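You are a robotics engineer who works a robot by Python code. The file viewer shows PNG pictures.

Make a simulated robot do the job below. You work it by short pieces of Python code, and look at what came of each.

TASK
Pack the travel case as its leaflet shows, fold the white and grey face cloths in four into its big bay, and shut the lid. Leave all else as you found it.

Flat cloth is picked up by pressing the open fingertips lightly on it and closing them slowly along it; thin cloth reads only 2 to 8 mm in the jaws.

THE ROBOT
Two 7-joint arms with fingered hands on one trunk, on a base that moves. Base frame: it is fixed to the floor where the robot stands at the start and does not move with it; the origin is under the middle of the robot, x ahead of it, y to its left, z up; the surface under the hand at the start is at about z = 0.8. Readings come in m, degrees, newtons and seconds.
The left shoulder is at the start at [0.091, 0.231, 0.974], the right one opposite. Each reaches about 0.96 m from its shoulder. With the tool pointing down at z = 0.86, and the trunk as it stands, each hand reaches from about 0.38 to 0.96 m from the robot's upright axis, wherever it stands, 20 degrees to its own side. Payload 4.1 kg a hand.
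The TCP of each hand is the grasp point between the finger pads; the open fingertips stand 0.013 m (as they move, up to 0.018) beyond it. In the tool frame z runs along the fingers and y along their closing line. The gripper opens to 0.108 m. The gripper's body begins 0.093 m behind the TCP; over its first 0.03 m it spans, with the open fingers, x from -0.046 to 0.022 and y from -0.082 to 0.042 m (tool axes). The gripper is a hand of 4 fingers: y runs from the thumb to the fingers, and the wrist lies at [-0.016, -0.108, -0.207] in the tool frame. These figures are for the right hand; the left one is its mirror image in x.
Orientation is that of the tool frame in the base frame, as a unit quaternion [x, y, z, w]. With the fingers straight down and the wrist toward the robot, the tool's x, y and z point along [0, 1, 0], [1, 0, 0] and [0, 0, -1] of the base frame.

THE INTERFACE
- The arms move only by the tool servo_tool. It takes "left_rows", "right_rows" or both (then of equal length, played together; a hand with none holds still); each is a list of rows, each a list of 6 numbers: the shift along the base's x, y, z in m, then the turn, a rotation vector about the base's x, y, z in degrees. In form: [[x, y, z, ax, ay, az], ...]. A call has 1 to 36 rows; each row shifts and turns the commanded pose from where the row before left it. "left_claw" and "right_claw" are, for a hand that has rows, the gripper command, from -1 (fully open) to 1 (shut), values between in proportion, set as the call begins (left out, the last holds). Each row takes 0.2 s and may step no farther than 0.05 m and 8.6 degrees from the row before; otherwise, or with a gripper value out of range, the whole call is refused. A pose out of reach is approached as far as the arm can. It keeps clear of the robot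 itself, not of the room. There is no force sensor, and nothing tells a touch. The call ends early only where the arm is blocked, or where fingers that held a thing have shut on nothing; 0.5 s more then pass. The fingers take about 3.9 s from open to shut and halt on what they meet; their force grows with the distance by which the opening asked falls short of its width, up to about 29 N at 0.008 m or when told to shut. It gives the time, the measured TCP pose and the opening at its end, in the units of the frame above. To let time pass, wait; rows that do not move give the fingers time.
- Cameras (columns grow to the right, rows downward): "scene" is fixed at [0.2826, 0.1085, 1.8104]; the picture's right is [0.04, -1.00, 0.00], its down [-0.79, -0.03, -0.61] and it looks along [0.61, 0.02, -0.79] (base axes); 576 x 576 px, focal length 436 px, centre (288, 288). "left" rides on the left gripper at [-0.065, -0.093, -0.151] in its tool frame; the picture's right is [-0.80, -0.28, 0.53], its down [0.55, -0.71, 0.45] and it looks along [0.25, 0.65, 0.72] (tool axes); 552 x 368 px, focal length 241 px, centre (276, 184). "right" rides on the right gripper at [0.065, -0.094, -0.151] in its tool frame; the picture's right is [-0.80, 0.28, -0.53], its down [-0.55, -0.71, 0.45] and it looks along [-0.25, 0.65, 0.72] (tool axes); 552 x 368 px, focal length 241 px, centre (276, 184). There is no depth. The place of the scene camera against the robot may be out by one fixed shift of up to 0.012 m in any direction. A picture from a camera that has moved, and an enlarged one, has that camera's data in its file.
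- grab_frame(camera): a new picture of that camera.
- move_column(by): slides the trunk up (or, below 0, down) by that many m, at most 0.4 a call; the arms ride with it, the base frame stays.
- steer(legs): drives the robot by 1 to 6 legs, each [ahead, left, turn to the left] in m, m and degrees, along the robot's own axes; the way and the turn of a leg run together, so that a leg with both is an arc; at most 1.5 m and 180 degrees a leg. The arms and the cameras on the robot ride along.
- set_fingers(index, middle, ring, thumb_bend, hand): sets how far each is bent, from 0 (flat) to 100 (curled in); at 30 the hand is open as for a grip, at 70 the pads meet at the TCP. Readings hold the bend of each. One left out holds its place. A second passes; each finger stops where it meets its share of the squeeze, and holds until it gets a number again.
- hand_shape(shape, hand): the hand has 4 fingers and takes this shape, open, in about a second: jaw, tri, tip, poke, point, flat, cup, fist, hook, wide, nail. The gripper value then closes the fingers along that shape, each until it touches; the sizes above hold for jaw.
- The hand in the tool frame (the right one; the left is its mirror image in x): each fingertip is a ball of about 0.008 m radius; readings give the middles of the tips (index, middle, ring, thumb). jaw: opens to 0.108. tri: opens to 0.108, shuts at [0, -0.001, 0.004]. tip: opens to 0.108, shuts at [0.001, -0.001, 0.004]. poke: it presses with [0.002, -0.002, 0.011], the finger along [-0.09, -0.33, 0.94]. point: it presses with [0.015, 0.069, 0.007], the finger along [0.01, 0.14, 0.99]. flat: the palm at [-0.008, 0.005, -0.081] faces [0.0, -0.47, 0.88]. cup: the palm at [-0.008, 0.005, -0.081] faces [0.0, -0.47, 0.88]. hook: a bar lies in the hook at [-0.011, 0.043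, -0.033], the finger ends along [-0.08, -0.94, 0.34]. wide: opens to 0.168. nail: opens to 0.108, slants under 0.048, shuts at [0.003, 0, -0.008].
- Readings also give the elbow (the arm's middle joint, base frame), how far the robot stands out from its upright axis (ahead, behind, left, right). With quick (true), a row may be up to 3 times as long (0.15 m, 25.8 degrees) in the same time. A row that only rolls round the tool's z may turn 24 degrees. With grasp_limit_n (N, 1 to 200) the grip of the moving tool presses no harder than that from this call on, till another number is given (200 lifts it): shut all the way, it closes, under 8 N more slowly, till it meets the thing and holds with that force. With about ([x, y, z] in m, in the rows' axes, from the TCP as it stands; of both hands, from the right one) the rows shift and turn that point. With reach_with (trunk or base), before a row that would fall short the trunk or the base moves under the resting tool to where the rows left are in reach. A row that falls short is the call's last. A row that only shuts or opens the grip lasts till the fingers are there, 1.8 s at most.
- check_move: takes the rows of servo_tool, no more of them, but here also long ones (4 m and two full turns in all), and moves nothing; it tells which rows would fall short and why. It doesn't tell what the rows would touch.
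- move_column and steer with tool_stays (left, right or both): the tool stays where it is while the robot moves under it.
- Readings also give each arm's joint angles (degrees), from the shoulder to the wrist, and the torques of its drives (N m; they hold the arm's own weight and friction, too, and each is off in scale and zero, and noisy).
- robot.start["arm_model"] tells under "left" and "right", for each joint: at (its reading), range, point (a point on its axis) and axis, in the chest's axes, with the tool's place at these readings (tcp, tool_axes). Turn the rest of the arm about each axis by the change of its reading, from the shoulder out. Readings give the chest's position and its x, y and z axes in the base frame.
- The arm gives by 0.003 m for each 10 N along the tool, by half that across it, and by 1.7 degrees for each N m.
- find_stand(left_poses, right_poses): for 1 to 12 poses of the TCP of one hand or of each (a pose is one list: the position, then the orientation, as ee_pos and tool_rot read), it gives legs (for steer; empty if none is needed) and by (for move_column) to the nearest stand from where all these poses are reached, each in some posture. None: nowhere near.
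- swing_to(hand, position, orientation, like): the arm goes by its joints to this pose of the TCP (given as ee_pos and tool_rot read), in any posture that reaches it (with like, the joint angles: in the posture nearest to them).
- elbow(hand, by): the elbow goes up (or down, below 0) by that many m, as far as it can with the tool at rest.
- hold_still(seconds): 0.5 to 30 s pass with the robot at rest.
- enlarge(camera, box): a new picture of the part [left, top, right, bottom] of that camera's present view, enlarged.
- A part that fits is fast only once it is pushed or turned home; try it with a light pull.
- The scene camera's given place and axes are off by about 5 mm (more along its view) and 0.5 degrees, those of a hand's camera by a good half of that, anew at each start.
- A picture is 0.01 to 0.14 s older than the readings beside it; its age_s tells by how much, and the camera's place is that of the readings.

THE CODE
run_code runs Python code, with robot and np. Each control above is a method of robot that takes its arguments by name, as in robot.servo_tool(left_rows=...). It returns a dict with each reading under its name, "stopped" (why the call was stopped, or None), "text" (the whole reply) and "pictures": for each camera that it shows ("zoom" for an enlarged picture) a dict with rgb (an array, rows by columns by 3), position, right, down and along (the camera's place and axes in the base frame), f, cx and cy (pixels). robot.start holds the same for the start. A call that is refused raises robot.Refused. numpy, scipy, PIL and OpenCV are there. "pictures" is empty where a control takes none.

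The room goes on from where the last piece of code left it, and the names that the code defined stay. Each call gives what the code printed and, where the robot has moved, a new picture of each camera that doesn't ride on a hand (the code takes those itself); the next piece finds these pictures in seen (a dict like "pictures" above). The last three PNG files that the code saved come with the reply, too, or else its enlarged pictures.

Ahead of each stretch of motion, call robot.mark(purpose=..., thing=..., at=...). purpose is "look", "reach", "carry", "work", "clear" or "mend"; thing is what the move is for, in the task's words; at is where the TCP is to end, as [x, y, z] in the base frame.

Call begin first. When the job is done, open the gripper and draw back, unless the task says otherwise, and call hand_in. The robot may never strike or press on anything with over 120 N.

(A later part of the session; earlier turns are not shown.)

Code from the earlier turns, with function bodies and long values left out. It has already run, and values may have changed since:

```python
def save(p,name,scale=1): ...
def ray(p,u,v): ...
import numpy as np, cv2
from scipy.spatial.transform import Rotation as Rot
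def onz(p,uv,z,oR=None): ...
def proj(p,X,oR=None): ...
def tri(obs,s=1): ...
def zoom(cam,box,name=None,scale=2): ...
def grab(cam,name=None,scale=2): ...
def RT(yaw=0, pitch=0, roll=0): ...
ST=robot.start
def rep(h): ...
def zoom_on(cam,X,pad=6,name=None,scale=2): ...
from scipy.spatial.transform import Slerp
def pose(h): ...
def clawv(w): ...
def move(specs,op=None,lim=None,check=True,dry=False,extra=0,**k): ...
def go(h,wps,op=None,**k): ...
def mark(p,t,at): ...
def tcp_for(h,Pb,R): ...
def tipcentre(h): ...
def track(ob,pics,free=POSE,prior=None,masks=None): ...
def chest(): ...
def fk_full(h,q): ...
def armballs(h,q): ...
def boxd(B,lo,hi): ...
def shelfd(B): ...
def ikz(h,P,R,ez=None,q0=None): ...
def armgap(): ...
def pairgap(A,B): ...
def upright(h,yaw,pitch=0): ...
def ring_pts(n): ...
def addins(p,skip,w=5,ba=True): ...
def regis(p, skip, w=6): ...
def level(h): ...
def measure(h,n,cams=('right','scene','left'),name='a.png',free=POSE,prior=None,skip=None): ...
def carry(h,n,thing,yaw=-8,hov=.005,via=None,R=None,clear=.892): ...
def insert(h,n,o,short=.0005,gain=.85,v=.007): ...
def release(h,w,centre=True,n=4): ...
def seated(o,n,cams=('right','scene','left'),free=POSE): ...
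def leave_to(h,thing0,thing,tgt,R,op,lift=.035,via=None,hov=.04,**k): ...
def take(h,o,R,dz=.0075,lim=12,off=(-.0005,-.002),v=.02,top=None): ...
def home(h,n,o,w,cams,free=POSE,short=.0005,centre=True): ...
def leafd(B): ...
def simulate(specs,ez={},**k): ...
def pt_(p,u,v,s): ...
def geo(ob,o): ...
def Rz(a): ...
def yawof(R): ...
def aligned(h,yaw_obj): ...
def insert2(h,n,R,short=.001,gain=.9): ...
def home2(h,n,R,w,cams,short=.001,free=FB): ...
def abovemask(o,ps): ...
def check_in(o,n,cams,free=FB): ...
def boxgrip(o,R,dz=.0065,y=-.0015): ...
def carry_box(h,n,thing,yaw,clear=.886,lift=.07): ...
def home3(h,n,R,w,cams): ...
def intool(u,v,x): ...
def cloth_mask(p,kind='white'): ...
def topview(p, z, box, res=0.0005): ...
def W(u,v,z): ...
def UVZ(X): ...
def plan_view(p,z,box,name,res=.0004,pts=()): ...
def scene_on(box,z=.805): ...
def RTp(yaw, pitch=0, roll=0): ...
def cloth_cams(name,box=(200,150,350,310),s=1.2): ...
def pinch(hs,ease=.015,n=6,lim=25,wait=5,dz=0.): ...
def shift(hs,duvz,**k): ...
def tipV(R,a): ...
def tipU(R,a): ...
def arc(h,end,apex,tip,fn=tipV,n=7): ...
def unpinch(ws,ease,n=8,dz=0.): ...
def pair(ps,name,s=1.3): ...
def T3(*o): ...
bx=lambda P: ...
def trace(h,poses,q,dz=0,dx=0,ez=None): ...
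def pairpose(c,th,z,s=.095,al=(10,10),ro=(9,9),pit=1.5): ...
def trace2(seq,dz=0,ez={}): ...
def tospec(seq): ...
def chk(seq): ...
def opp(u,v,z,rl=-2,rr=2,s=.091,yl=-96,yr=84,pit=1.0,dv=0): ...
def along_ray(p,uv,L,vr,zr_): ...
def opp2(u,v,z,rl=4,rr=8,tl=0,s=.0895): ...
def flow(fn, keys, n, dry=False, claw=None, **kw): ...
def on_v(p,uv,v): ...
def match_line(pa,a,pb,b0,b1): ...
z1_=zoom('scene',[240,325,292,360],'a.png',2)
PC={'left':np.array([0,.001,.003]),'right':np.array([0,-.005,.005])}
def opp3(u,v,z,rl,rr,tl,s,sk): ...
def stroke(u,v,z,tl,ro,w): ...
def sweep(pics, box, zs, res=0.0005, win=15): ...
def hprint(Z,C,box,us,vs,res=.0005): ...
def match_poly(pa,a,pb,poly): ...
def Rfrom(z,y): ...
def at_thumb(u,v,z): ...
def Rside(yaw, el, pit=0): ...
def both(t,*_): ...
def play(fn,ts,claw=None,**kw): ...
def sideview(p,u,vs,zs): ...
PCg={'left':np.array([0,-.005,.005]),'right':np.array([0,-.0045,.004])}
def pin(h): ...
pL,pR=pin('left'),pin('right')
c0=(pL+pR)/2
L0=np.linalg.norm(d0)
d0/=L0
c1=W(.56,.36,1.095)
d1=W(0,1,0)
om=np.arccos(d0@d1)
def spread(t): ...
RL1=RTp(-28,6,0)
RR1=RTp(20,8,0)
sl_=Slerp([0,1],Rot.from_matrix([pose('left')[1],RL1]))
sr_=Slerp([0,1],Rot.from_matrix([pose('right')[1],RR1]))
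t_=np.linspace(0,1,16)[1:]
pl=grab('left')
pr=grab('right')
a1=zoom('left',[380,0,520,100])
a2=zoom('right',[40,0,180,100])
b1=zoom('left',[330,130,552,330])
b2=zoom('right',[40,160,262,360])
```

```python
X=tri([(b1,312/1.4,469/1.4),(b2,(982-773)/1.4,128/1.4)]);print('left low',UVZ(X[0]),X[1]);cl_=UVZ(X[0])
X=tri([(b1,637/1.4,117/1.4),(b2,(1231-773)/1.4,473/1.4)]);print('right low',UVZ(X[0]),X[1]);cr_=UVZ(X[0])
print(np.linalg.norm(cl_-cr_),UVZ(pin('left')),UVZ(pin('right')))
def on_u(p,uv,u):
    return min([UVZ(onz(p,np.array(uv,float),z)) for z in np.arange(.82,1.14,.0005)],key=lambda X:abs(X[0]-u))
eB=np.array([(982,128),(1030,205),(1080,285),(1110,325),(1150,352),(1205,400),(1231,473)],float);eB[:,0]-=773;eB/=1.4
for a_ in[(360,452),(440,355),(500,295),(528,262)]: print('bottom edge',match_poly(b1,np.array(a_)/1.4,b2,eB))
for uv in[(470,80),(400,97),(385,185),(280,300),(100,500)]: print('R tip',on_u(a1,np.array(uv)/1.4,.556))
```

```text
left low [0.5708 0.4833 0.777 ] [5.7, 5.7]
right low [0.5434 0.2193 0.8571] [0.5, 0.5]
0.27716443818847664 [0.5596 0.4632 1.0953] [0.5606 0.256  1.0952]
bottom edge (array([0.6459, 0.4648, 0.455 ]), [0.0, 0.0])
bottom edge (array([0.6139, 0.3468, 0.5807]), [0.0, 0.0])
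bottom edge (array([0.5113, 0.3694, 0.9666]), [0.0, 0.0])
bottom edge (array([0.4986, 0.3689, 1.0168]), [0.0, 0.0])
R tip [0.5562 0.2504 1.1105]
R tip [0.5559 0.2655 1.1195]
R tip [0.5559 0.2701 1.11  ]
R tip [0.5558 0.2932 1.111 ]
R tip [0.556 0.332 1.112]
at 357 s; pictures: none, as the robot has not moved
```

```python
import inspect
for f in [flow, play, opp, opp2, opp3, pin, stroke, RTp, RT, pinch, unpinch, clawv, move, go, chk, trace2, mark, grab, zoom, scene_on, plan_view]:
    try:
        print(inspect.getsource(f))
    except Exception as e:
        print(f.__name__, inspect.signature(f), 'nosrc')
print(PCg, PC)
rep()
```

```text
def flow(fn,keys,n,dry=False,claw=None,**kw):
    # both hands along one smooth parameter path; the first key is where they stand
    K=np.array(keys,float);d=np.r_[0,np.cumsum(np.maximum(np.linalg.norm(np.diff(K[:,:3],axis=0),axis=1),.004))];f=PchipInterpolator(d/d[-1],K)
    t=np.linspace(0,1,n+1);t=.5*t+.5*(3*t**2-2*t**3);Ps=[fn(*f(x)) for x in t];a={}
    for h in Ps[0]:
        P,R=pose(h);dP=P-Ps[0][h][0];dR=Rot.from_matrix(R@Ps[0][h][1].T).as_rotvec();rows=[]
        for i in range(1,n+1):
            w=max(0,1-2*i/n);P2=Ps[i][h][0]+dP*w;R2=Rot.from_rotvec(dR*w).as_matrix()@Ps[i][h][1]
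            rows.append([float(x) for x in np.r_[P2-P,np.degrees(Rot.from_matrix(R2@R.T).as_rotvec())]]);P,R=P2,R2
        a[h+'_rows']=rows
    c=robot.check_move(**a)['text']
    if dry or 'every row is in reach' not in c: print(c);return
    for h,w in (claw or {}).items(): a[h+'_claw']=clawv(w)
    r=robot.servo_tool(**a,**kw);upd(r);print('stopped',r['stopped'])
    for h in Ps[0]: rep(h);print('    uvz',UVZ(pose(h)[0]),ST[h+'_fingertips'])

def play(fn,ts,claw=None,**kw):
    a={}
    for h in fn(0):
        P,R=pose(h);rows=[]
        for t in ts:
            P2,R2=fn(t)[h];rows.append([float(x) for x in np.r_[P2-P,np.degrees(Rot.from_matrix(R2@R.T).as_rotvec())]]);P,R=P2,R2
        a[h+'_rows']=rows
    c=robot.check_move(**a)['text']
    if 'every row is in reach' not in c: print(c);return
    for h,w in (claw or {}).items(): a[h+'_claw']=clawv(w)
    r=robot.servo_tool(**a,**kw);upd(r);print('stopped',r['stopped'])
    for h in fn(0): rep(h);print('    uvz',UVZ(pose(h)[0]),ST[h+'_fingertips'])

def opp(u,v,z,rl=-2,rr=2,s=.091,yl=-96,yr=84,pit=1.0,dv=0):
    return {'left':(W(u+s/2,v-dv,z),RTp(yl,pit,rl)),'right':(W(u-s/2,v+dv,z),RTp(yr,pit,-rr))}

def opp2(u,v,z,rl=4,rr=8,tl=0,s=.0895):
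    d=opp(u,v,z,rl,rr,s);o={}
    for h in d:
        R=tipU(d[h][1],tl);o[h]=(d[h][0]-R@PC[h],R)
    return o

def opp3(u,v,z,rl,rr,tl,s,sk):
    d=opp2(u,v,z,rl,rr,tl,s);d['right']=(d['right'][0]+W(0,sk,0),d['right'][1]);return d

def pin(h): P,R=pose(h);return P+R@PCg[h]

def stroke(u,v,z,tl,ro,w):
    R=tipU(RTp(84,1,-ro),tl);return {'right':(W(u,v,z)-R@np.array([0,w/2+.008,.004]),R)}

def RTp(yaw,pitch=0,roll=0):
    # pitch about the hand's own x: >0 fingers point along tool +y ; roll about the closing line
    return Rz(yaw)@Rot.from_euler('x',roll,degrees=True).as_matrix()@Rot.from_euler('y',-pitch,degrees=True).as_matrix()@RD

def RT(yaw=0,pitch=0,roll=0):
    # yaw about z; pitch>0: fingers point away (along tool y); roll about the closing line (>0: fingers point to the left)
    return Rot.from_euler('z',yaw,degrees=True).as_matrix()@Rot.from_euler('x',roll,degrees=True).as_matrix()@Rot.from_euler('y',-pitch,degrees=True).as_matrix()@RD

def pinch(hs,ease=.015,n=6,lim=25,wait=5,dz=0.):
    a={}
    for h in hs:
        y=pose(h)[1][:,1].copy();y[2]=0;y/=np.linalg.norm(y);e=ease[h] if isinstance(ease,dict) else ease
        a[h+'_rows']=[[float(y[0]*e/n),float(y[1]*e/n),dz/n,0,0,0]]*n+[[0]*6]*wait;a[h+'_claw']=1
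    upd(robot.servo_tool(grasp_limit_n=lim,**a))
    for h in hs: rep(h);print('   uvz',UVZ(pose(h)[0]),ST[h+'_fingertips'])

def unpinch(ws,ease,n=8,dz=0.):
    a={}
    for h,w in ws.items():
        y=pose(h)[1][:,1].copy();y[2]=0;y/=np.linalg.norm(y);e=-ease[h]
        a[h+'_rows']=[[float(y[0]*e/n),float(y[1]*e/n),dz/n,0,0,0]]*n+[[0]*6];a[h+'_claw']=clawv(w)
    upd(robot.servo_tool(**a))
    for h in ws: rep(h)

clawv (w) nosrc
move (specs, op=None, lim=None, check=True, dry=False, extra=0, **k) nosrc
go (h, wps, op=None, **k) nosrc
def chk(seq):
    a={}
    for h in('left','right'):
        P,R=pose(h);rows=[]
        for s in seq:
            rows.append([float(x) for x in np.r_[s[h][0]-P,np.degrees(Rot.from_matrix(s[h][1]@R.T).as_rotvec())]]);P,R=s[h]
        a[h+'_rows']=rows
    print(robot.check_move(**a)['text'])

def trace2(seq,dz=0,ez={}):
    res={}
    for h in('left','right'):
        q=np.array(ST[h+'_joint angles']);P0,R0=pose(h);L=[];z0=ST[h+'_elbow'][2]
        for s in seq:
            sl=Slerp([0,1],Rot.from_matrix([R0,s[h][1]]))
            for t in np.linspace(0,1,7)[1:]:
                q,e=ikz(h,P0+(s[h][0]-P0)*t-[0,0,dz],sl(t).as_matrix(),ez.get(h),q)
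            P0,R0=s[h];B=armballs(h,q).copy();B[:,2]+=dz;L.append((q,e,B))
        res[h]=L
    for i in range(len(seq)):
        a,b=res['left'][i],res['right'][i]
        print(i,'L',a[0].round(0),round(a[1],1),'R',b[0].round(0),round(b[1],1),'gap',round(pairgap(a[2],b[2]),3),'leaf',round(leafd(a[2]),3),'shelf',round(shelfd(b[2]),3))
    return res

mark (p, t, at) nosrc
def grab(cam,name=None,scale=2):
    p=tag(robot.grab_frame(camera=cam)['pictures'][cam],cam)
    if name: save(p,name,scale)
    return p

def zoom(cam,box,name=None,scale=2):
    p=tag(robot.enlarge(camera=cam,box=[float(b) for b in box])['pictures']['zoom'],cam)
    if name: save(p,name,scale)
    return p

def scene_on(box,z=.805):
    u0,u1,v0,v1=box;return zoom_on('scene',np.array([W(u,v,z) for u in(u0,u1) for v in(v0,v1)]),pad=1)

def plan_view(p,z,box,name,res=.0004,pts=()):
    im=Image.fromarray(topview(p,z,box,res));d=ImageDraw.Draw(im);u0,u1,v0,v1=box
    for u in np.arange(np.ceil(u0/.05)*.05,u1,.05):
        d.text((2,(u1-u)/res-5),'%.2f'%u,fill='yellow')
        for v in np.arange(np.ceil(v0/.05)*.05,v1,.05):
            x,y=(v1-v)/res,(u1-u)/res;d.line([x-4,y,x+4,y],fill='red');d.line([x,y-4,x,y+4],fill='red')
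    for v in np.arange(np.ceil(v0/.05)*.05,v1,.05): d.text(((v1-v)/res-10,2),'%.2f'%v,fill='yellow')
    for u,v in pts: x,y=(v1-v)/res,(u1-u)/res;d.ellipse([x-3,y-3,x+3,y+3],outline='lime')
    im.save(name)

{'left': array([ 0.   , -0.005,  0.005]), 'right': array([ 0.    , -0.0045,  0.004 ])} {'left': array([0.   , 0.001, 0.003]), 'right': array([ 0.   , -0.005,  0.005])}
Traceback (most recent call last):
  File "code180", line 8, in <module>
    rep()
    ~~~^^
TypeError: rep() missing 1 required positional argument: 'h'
at 357 s; pictures: none, as the robot has not moved
```

```python
for h in('left','right'): rep(h);print(UVZ(pin(h)),ST[h+'_fingertips'],ST[h+'_joint angles'])
p=grab('scene','a.png',2)
pl=grab('left','b.png',2);pr=grab('right','c.png',2)
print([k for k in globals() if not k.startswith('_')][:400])
```

```text
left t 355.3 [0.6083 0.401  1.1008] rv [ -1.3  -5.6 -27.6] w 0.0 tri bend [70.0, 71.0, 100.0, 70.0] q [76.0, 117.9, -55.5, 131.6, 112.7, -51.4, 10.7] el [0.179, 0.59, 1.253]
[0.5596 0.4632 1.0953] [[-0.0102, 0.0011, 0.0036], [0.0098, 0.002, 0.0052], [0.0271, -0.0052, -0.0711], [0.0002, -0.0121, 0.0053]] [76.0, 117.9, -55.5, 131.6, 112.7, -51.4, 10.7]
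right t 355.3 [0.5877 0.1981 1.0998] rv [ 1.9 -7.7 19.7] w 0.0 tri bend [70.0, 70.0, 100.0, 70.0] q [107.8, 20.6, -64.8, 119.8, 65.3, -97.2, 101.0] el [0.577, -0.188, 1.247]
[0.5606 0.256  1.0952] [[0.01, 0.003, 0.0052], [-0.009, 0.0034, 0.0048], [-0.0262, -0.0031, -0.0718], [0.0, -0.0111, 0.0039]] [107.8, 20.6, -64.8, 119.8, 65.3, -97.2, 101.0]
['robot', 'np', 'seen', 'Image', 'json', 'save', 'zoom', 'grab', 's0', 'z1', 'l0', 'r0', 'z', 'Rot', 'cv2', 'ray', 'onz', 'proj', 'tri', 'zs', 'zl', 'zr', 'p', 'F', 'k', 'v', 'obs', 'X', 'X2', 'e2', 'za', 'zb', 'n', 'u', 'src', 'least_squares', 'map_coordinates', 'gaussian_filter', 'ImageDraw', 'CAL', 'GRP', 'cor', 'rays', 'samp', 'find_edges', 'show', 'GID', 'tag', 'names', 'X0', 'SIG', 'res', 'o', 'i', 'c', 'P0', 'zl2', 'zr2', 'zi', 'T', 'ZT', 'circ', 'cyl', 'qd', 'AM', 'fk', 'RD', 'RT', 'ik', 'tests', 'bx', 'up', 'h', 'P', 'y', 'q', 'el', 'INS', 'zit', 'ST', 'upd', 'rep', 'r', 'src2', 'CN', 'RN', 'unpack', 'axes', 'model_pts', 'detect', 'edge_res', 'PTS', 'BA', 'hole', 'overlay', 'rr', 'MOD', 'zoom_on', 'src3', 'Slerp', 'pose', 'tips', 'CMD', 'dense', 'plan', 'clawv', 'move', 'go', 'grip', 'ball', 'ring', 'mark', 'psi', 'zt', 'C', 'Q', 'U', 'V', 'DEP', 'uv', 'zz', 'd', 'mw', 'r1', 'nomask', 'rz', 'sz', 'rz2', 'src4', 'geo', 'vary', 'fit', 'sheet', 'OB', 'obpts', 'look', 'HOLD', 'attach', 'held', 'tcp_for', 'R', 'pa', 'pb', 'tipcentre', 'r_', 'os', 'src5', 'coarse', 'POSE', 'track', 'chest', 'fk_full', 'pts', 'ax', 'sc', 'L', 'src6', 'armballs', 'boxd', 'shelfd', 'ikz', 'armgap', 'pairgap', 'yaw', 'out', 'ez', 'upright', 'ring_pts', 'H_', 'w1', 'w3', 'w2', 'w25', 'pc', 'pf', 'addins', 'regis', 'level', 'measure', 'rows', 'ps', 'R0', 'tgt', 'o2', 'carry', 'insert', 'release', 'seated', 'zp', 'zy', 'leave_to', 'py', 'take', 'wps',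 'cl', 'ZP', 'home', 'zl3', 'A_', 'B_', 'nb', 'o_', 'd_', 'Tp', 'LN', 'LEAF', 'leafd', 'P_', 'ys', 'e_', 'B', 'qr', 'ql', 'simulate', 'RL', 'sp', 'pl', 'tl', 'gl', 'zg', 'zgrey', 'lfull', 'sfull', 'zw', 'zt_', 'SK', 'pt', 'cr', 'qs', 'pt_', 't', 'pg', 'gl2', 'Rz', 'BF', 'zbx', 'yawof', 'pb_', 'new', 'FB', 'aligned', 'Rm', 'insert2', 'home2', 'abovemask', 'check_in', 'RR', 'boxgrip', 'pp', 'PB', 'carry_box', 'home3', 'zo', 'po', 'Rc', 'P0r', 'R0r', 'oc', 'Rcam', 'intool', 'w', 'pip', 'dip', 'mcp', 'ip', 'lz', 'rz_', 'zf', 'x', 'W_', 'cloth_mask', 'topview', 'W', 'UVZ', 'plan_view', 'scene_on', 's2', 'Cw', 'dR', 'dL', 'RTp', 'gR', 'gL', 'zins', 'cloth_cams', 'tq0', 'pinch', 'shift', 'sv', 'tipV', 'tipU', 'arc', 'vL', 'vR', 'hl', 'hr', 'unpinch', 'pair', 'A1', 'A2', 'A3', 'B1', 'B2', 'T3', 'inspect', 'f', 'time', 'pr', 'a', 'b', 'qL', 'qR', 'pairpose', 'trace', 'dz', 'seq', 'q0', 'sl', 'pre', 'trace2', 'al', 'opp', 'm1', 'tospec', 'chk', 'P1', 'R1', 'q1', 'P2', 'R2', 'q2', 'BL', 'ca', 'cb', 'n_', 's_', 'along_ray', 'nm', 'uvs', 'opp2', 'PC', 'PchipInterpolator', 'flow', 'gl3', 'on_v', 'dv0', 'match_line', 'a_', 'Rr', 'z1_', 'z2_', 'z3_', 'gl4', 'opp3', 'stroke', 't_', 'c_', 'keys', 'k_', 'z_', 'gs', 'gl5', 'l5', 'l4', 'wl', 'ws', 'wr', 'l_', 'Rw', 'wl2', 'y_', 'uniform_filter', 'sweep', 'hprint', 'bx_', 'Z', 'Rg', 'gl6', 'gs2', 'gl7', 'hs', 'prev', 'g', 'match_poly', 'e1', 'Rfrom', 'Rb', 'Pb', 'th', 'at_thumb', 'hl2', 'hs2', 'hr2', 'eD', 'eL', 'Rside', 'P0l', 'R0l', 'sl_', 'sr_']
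at 357 s; pictures: a.png, b.png, c.png
```

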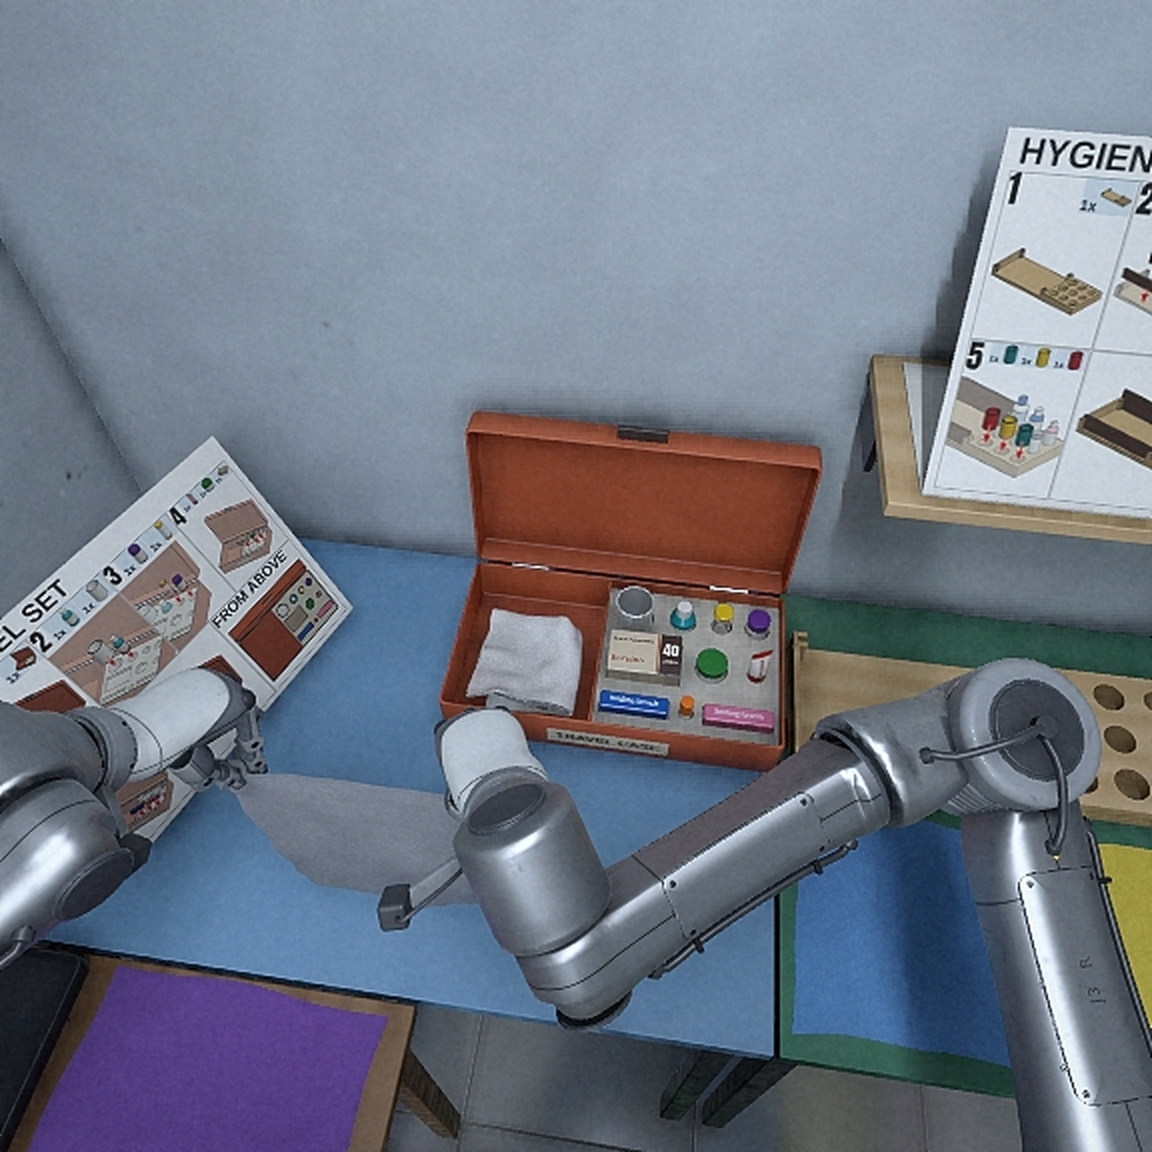

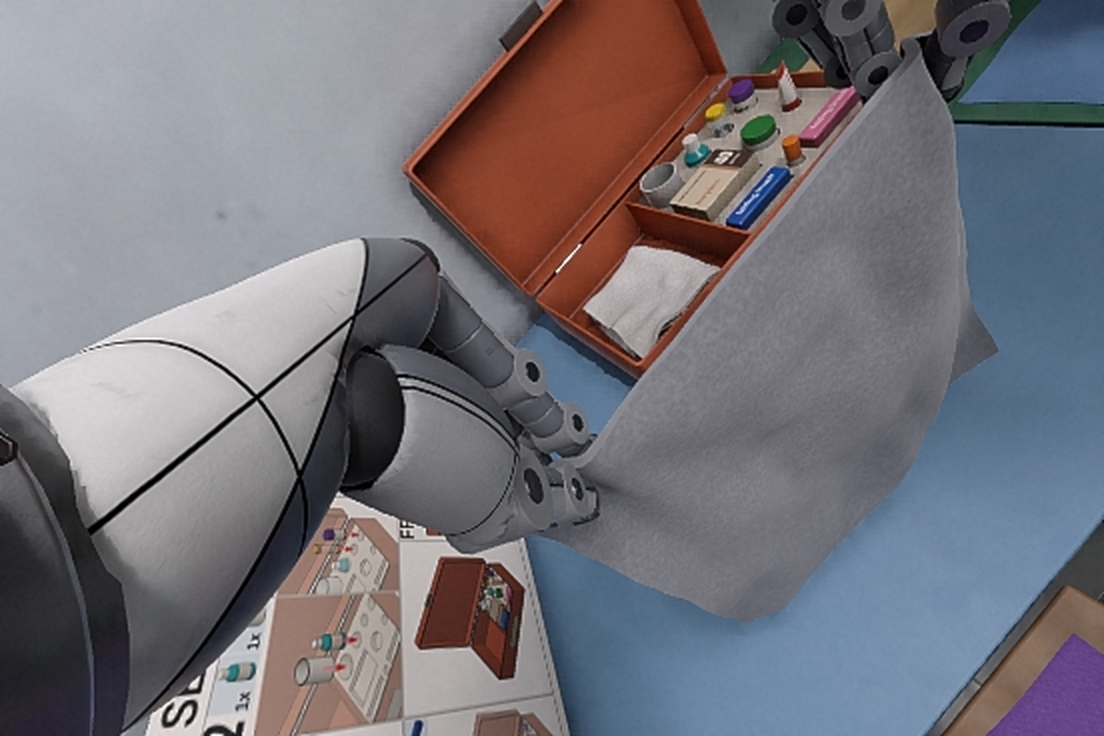

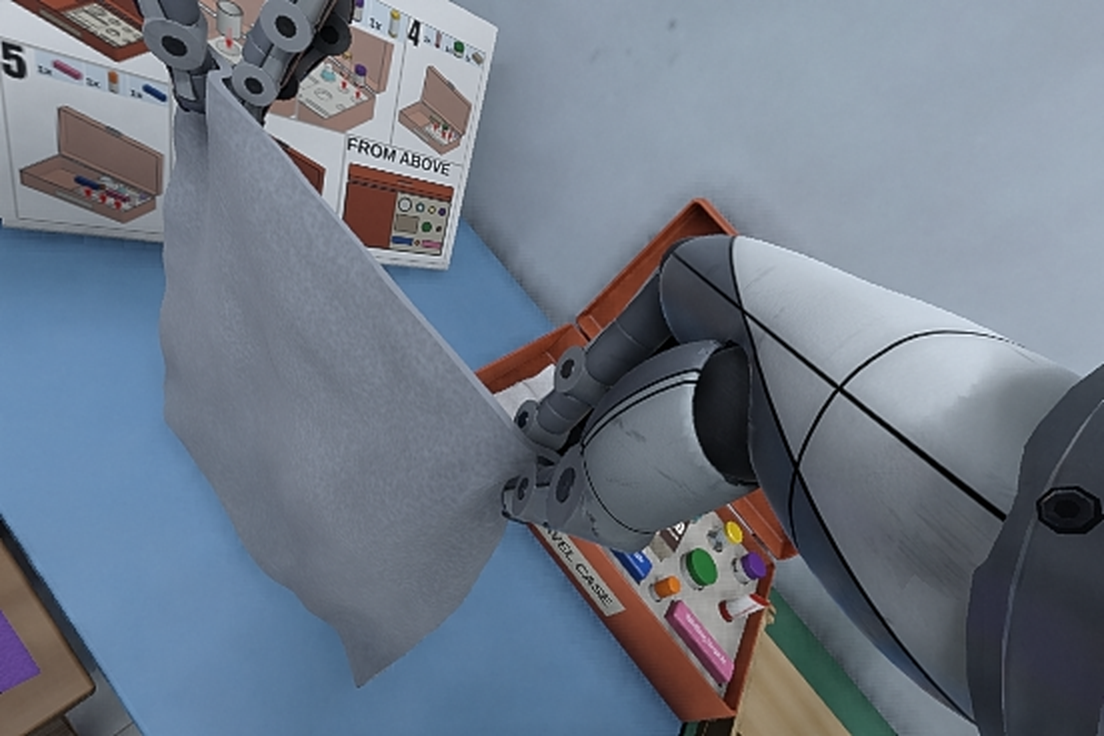

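```python
zr_=zoom('right',[60,150,210,300],'a.png',1.5)
zs_=zoom('scene',[100,360,250,480],'b.png',1.5)
zl_=zoom('left',[280,150,520,330],'c.png',1.5)
def lay(u,v,z,pl,pr,yl=-28,yr=20,s=.207):
    Rl,Rr=RTp(yl,pl,0),RTp(yr,pr,0)
    return {'left':(W(u,v+s/2,z)-Rl@PCg['left'],Rl),'right':(W(u,v-s/2,z)-Rr@PCg['right'],Rr)}
seq=[lay(.562,.36,1.05,6,8),lay(.58,.36,1.02,6,8),lay(.69,.36,.915,8,10),lay(.65,.36,.89,18,18),lay(.58,.36,.845,28,28)]
chk(seq);_=trace2(seq)
print(zr_['rgb'].shape,zs_['rgb'].shape,zl_['rgb'].shape)
```

```text
every row is in reach
left fingertips at the last pose, as now bent (base frame): [[0.624, 0.391, 0.848], [0.635, 0.408, 0.848], [0.606, 0.443, 0.912], [0.619, 0.405, 0.841]]
right fingertips at the last pose, as now bent (base frame): [[0.606, 0.207, 0.848], [0.614, 0.19, 0.849], [0.579, 0.158, 0.912], [0.598, 0.194, 0.842]]
0 L [ 72. 118. -60. 134. 107. -44.  11.] 0.0 R [104.  19. -70. 121.  60. -96. 103.] 0.0 gap 0.14 leaf 0.256 shelf 0.194
1 L [ 69. 115. -63. 134. 100. -40.  14.] 0.0 R [101.  19. -73. 121.  56. -93. 102.] 0.0 gap 0.14 leaf 0.24 shelf 0.187
2 L [ 61.  95. -69. 121.  78. -32.  22.] 0.0 R [ 91.  20. -84. 108.  40. -78.  95.] 0.0 gap 0.144 leaf 0.165 shelf 0.187
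3 L [ 38. 102. -62. 126.  42. -11.  49.] 0.0 R [ 88.  18. -90. 115.  26. -85. 104.] 0.0 gap 0.154 leaf 0.168 shelf 0.199
4 L [-25.  87.  -7. 126.   9.  -4.  62.] 0.0 R [  83.   11. -100.  120.    8.  -99.  115.] 0.0 gap 0.164 leaf 0.174 shelf 0.235
(368, 552, 3) (576, 576, 3) (368, 552, 3)
at 357 s; pictures: scene, a.png, b.png, c.png
```

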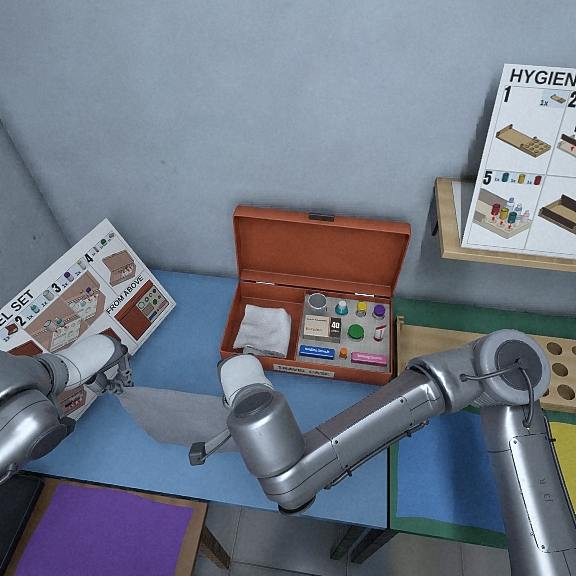

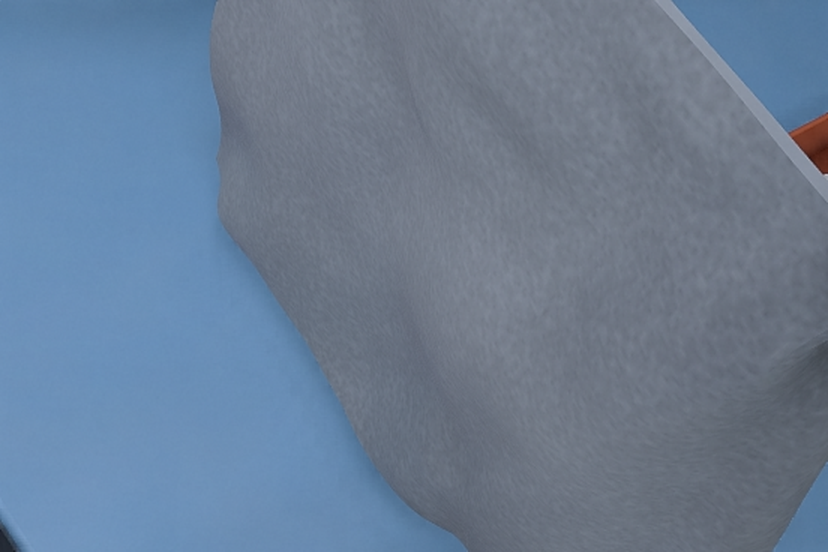

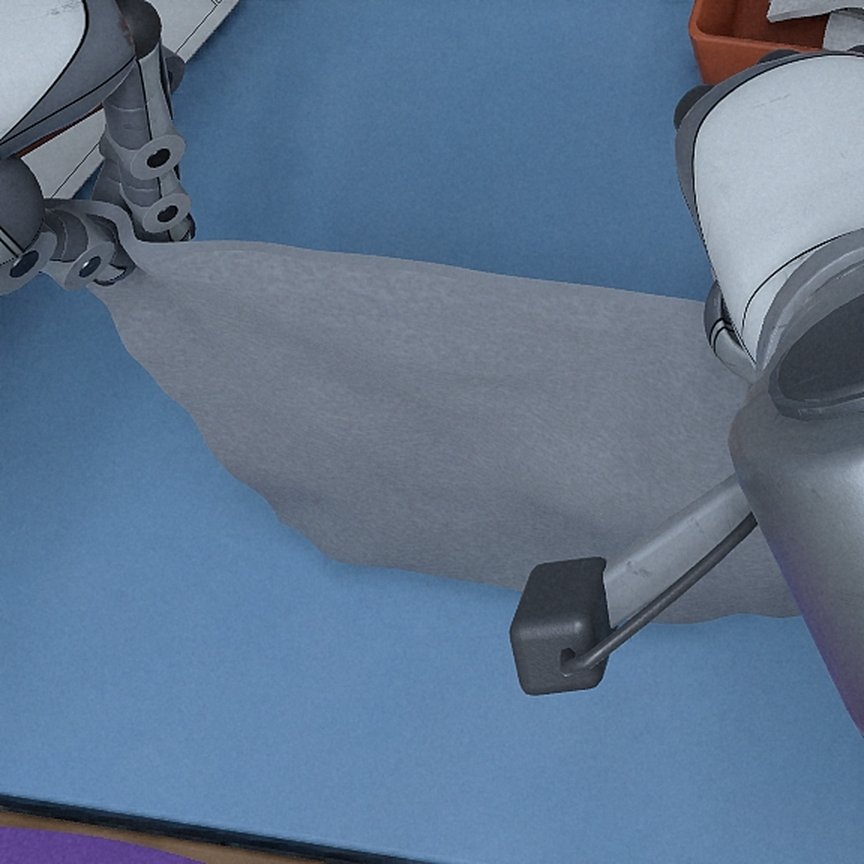

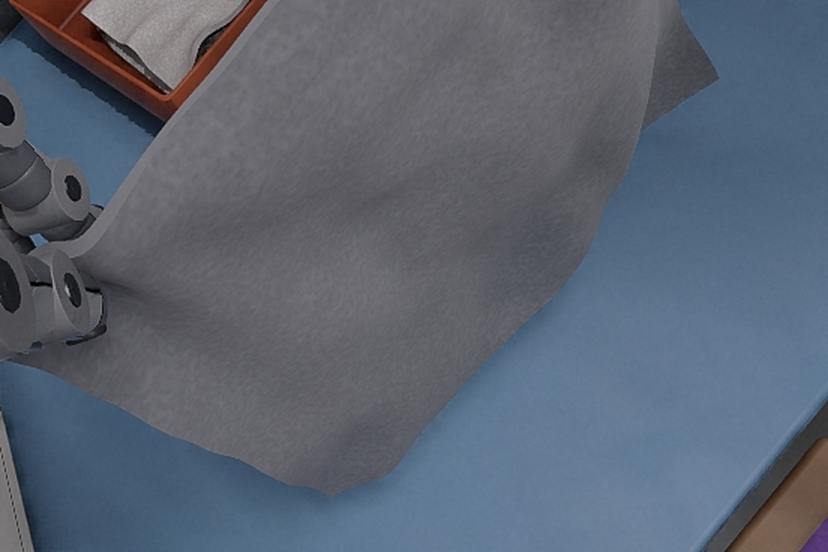

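```python
for l_ in [(390,475),(335,493)]:
    X=tri([(zr_,220/1.5,212/1.5),(zs_,340/1.5,562/1.5),(zl_,l_[0]/1.5,l_[1]/1.5)]);print(UVZ(X[0]),X[1])
X=tri([(zr_,220/1.5,212/1.5),(zs_,340/1.5,562/1.5)]);print(UVZ(X[0]),X[1])
X=tri([(zr_,217/1.5,158/1.5),(zs_,280/1.5,520/1.5),(zl_,335/1.5,493/1.5)]);print(UVZ(X[0]),X[1])
X=tri([(zr_,400/1.5,495/1.5),(zs_,680/1.5,622/1.5),(zl_,580/1.5,265/1.5)]);print(UVZ(X[0]),X[1])
for pl_,pr_,yl in [(22,25,-28),(22,25,-35),(25,25,-40)]:
    seq=[lay(.69,.36,.915,8,10,yl),lay(.65,.36,.89,16,18,yl),lay(.58,.36,.845,pl_,pr_,yl)]
    _=trace2(seq)
```

```text
[0.5457 0.4504 0.8465] [2.3, 2.5, 1.5]
[0.5674 0.4769 0.7847] [5.7, 9.0, 7.4]
[0.5382 0.4386 0.8748] [1.1, 1.1]
[0.5565 0.4745 0.8482] [0.2, 0.4, 0.5]
[0.5444 0.3197 0.835 ] [1.9, 2.0, 1.3]
0 L [ 60.  95. -68. 121.  78. -32.  22.] 0.0 R [ 90.  20. -84. 108.  40. -79.  95.] 0.0 gap 0.144 leaf 0.165 shelf 0.188
1 L [ 44. 102. -66. 127.  50. -14.  43.] 0.0 R [ 87.  18. -89. 115.  26. -85. 104.] 0.0 gap 0.153 leaf 0.169 shelf 0.2
2 L [-21.  95. -12. 126.   9.  -5.  69.] 0.0 R [ 83.  11. -98. 120.  12. -97. 113.] 0.0 gap 0.16 leaf 0.176 shelf 0.234
0 L [ 62.  95. -68. 118.  92. -32.   5.] 0.0 R [ 90.  20. -84. 108.  40. -79.  95.] 0.0 gap 0.143 leaf 0.158 shelf 0.188
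1 L [ 53. 102. -71. 125.  82. -14.  10.] 0.0 R [ 87.  18. -89. 115.  26. -85. 104.] 0.0 gap 0.151 leaf 0.153 shelf 0.2
2 L [-19.  99. -13. 127.  38.  -0.  39.] 0.0 R [ 83.  11. -98. 120.  12. -97. 113.] 0.0 gap 0.158 leaf 0.165 shelf 0.234
0 L [ 63.  94. -67. 115. 102. -34.  -7.] 0.0 R [ 90.  20. -84. 108.  40. -79.  95.] 0.0 gap 0.141 leaf 0.146 shelf 0.188
1 L [ 55. 101. -68. 123. 106. -18. -14.] 0.0 R [ 87.  18. -89. 115.  26. -85. 104.] 0.0 gap 0.15 leaf 0.138 shelf 0.2
2 L [  2. 105. -22. 121. 164. -11. -76.] 0.0 R [ 83.  11. -98. 120.  12. -97. 113.] 0.0 gap 0.159 leaf 0.151 shelf 0.234
at 357 s; pictures: none, as the robot has not moved
```

```python
mark('work','grey face cloth',W(.70,.36,.918))
flow(lay,[(.5601,.3596,1.095,6,8),(.565,.36,1.062,6,8),(.587,.36,1.028,6,8),(.70,.36,.918,6,10)],18)
s_=scene_on((.5,.75,.18,.54));save(s_,'a.png',1.5)
pl=grab('left','b.png',2);pr=grab('right','c.png',2)
```

```text
stopped None
left t 360.9 [0.7485 0.3878 0.9232] rv [ -1.3  -6.2 -28.2] w 0.0 tri bend [70.0, 71.0, 100.0, 70.0] q [63.3, 93.9, -69.4, 119.2, 80.6, -35.0, 20.4] el [0.326, 0.597, 1.177]
    uvz [0.7045 0.4629 0.9232] [[-0.0102, 0.0011, 0.0036], [0.0098, 0.002, 0.0052], [0.0271, -0.0052, -0.0711], [0.0002, -0.0121, 0.0053]]
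right t 360.9 [0.7263 0.184  0.9223] rv [ 1.2 -9.9 19.9] w 0.0 tri bend [70.0, 70.0, 100.0, 70.0] q [91.0, 20.4, -83.7, 107.0, 40.6, -78.6, 93.8] el [0.6, -0.222, 1.126]
    uvz [0.7035 0.2579 0.9223] [[0.01, 0.003, 0.0052], [-0.009, 0.0034, 0.0048], [-0.0262, -0.0031, -0.0718], [0.0, -0.0111, 0.0039]]
at 361 s; pictures: scene, a.png, b.png, c.png
```

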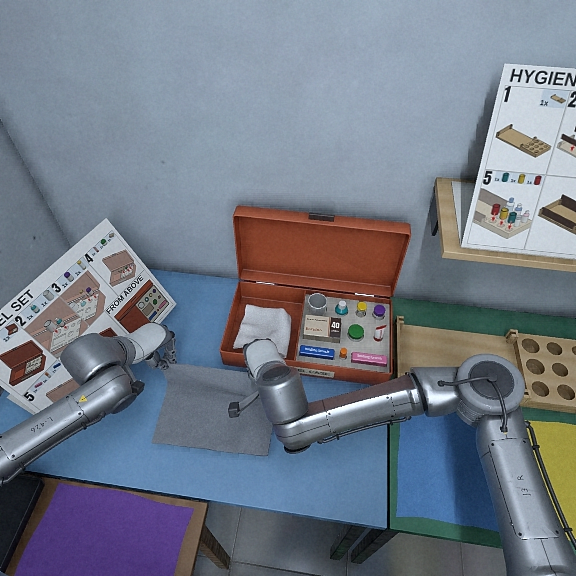

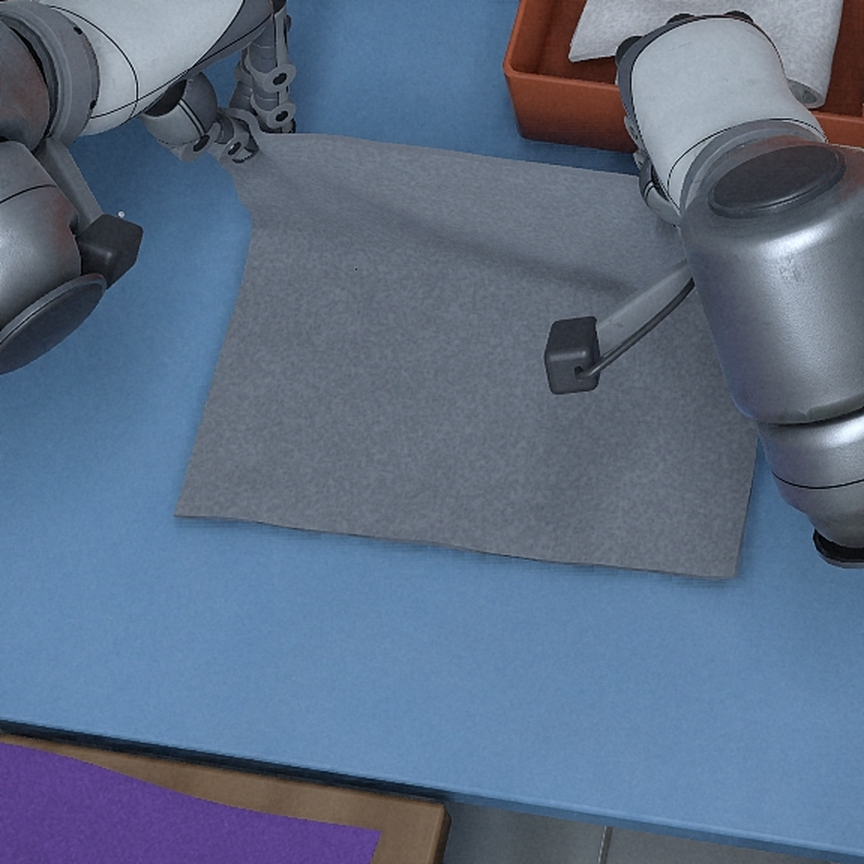

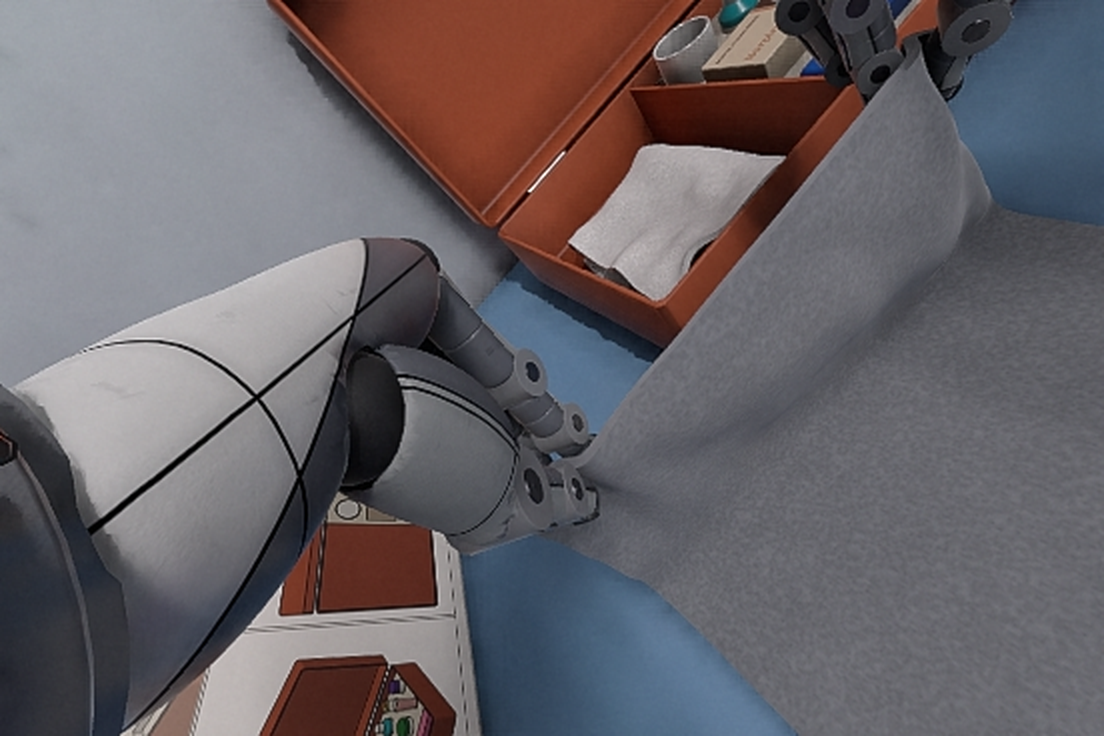

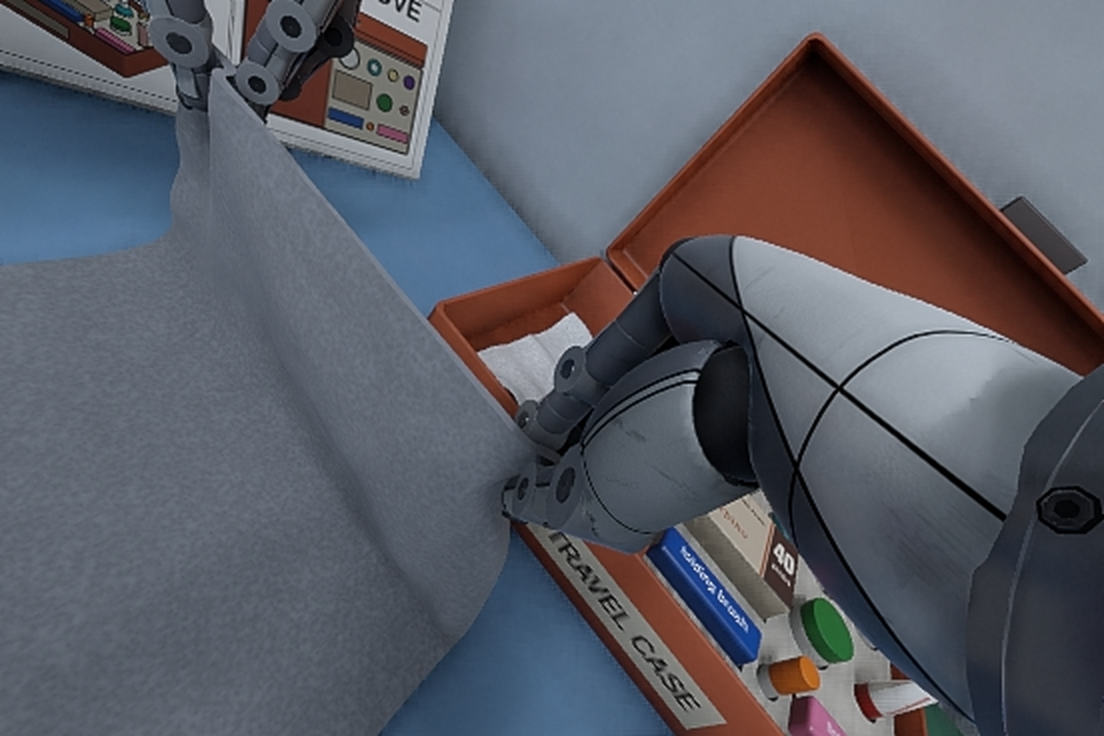

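```python
for a_ in [(176,516),(735,577),(252,228),(757,430)]:
    print(a_,UVZ(onz(s_,a_[0]/1.5,a_[1]/1.5,.804)))
print('L cam right edge',UVZ(onz(pl,1103/2,223/2,.804)),UVZ(onz(pl,995/2,205/2,.804)),' left edge',UVZ(onz(pl,795/2,735/2,.804)),UVZ(onz(pl,660/2,595/2,.804)))
print('R cam left edge',UVZ(onz(pr,0/2,265/2,.804)),UVZ(onz(pr,160/2,242/2,.804)),' right edge',UVZ(onz(pr,385/2,735/2,.804)),UVZ(onz(pr,460/2,640/2,.804)))
z1_=zoom_on('scene',np.array([pin('left')+np.array([a,b,c]) for a in(-.035,.035) for b in(-.035,.035) for c in (-.02,.03)]),pad=1);save(z1_,'a.png',1.3)
z2_=zoom('right',[65,0,155,60],'b.png',1.5)
z3_=zoom('left',[415,0,505,60],'c.png',1.5)
```

```text
Traceback (most recent call last):
  File "code185", line 2, in <module>
    print(a_,UVZ(onz(s_,a_[0]/1.5,a_[1]/1.5,.804)))
                 ~~~^^^^^^^^^^^^^^^^^^^^^^^^^^^^^
TypeError: cannot unpack non-iterable float object
at 361 s; pictures: none, as the robot has not moved
```

```python
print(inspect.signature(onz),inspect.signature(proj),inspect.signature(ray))
def oz(p,x,y,z=.804,sc=1): return UVZ(onz(p,(x/sc,y/sc),z))
for a_ in [(176,516),(735,577),(252,228),(757,430)]:
    print(a_,oz(s_,*a_,sc=1.5))
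print('L cam right edge',oz(pl,1103,223,sc=2),oz(pl,995,205,sc=2),' left edge',oz(pl,795,735,sc=2),oz(pl,660,595,sc=2))
print('R cam left edge',oz(pr,0,265,sc=2),oz(pr,160,242,sc=2),' right edge',oz(pr,385,735,sc=2),oz(pr,460,640,sc=2))
z1_=zoom_on('scene',np.array([pin('left')+np.array([a,b,c]) for a in(-.035,.035) for b in(-.035,.035) for c in (-.02,.03)]),pad=1);save(z1_,'a.png',1.3)
z2_=zoom('right',[65,0,155,60],'b.png',1.5)
z3_=zoom('left',[415,0,505,60],'c.png',1.5)
```

```text
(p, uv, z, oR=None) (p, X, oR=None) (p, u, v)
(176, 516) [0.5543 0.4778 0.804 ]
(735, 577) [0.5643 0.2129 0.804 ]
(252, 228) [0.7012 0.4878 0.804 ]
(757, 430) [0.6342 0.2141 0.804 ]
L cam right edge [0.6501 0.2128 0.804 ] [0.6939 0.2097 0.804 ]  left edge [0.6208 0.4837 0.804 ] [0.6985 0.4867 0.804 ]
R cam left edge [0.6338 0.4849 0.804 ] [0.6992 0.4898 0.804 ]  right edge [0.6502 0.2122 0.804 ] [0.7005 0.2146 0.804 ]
at 361 s; pictures: a.png, b.png, c.png
```

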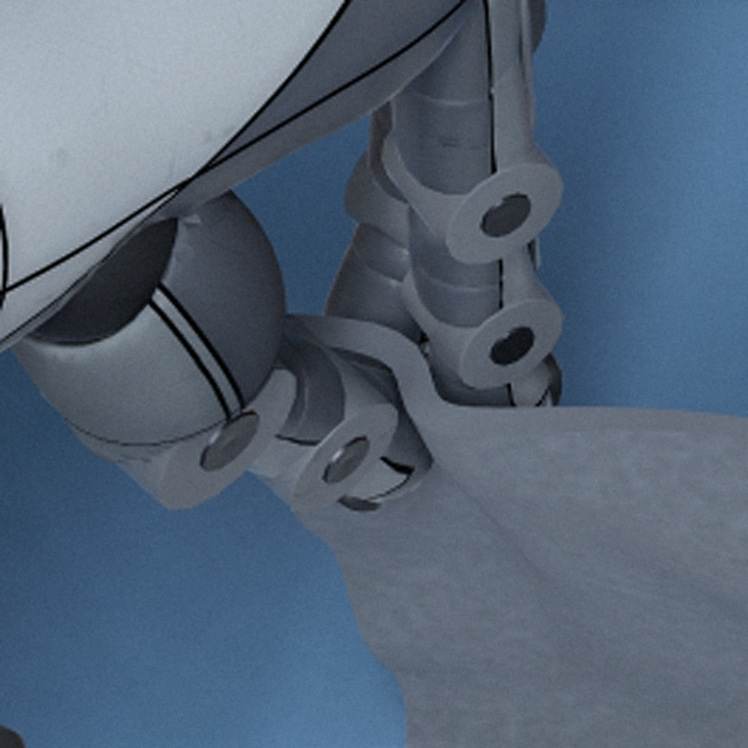

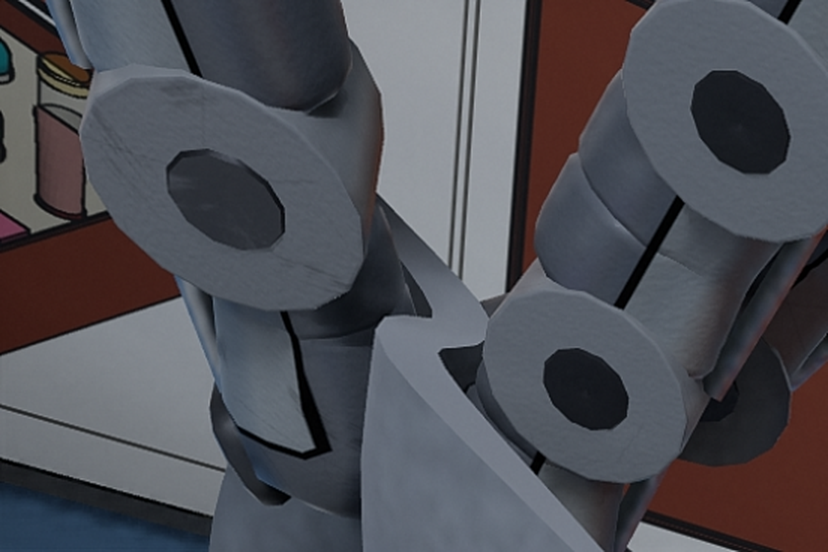

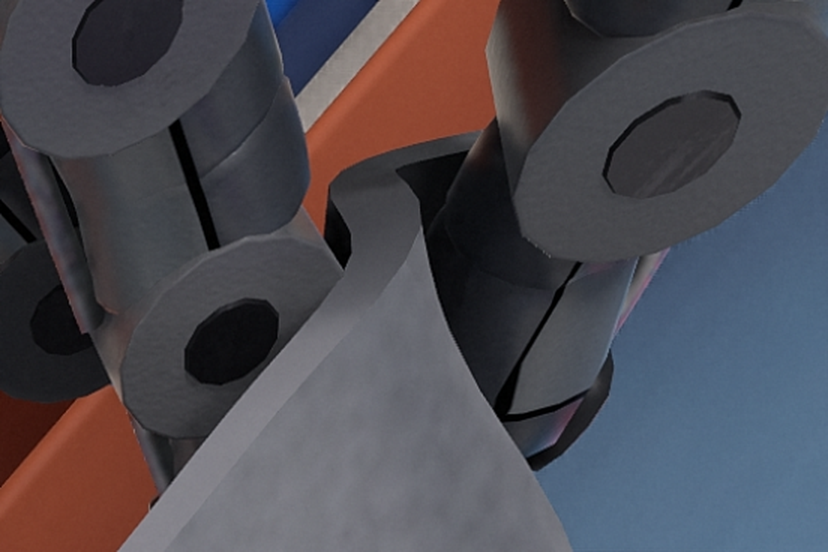

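```python
def lay2(u,v,z,pl,pr,sk,s=.207,yl=-28,yr=20):
    Rl,Rr=RTp(yl,pl,0),RTp(yr,pr,0)
    return {'left':(W(u-sk,v+s/2,z)-Rl@PCg['left'],Rl),'right':(W(u+sk,v-s/2,z)-Rr@PCg['right'],Rr)}
mark('work','grey face cloth',W(.59,.347,.845))
flow(lay2,[(.70,.36,.918,6,10,0),(.665,.355,.899,11,15,.002),(.625,.35,.871,16,21,.004),(.59,.347,.845,20,26,.005)],12)
s_=scene_on((.5,.75,.18,.54));save(s_,'a.png',1.5)
pl=grab('left','b.png',2);pr=grab('right','c.png',2)
```

```text
stopped None
left t 363.9 [0.6308 0.3857 0.8515] rv [ -5.  -19.3 -27.5] w 0.0 tri bend [70.0, 71.0, 100.0, 70.0] q [-12.7, 98.9, -21.4, 124.6, -7.2, -5.0, 88.0] el [0.207, 0.62, 1.142]
    uvz [0.5877 0.4487 0.8515] [[-0.0102, 0.0021, 0.0036], [0.01, 0.0016, 0.0056], [0.0271, -0.0052, -0.0711], [0.0002, -0.0121, 0.0053]]
right t 363.9 [0.6184 0.1815 0.8516] rv [  5.1 -25.8  19.7] w 0.0 tri bend [70.0, 70.0, 100.0, 70.0] q [82.5, 14.0, -99.4, 121.2, 9.1, -96.3, 113.9] el [0.593, -0.201, 1.048]
    uvz [0.5964 0.2443 0.8516] [[0.01, 0.003, 0.0052], [-0.009, 0.0034, 0.0048], [-0.0262, -0.0031, -0.0718], [0.0, -0.0111, 0.0039]]
at 364 s; pictures: scene, a.png, b.png, c.png
```

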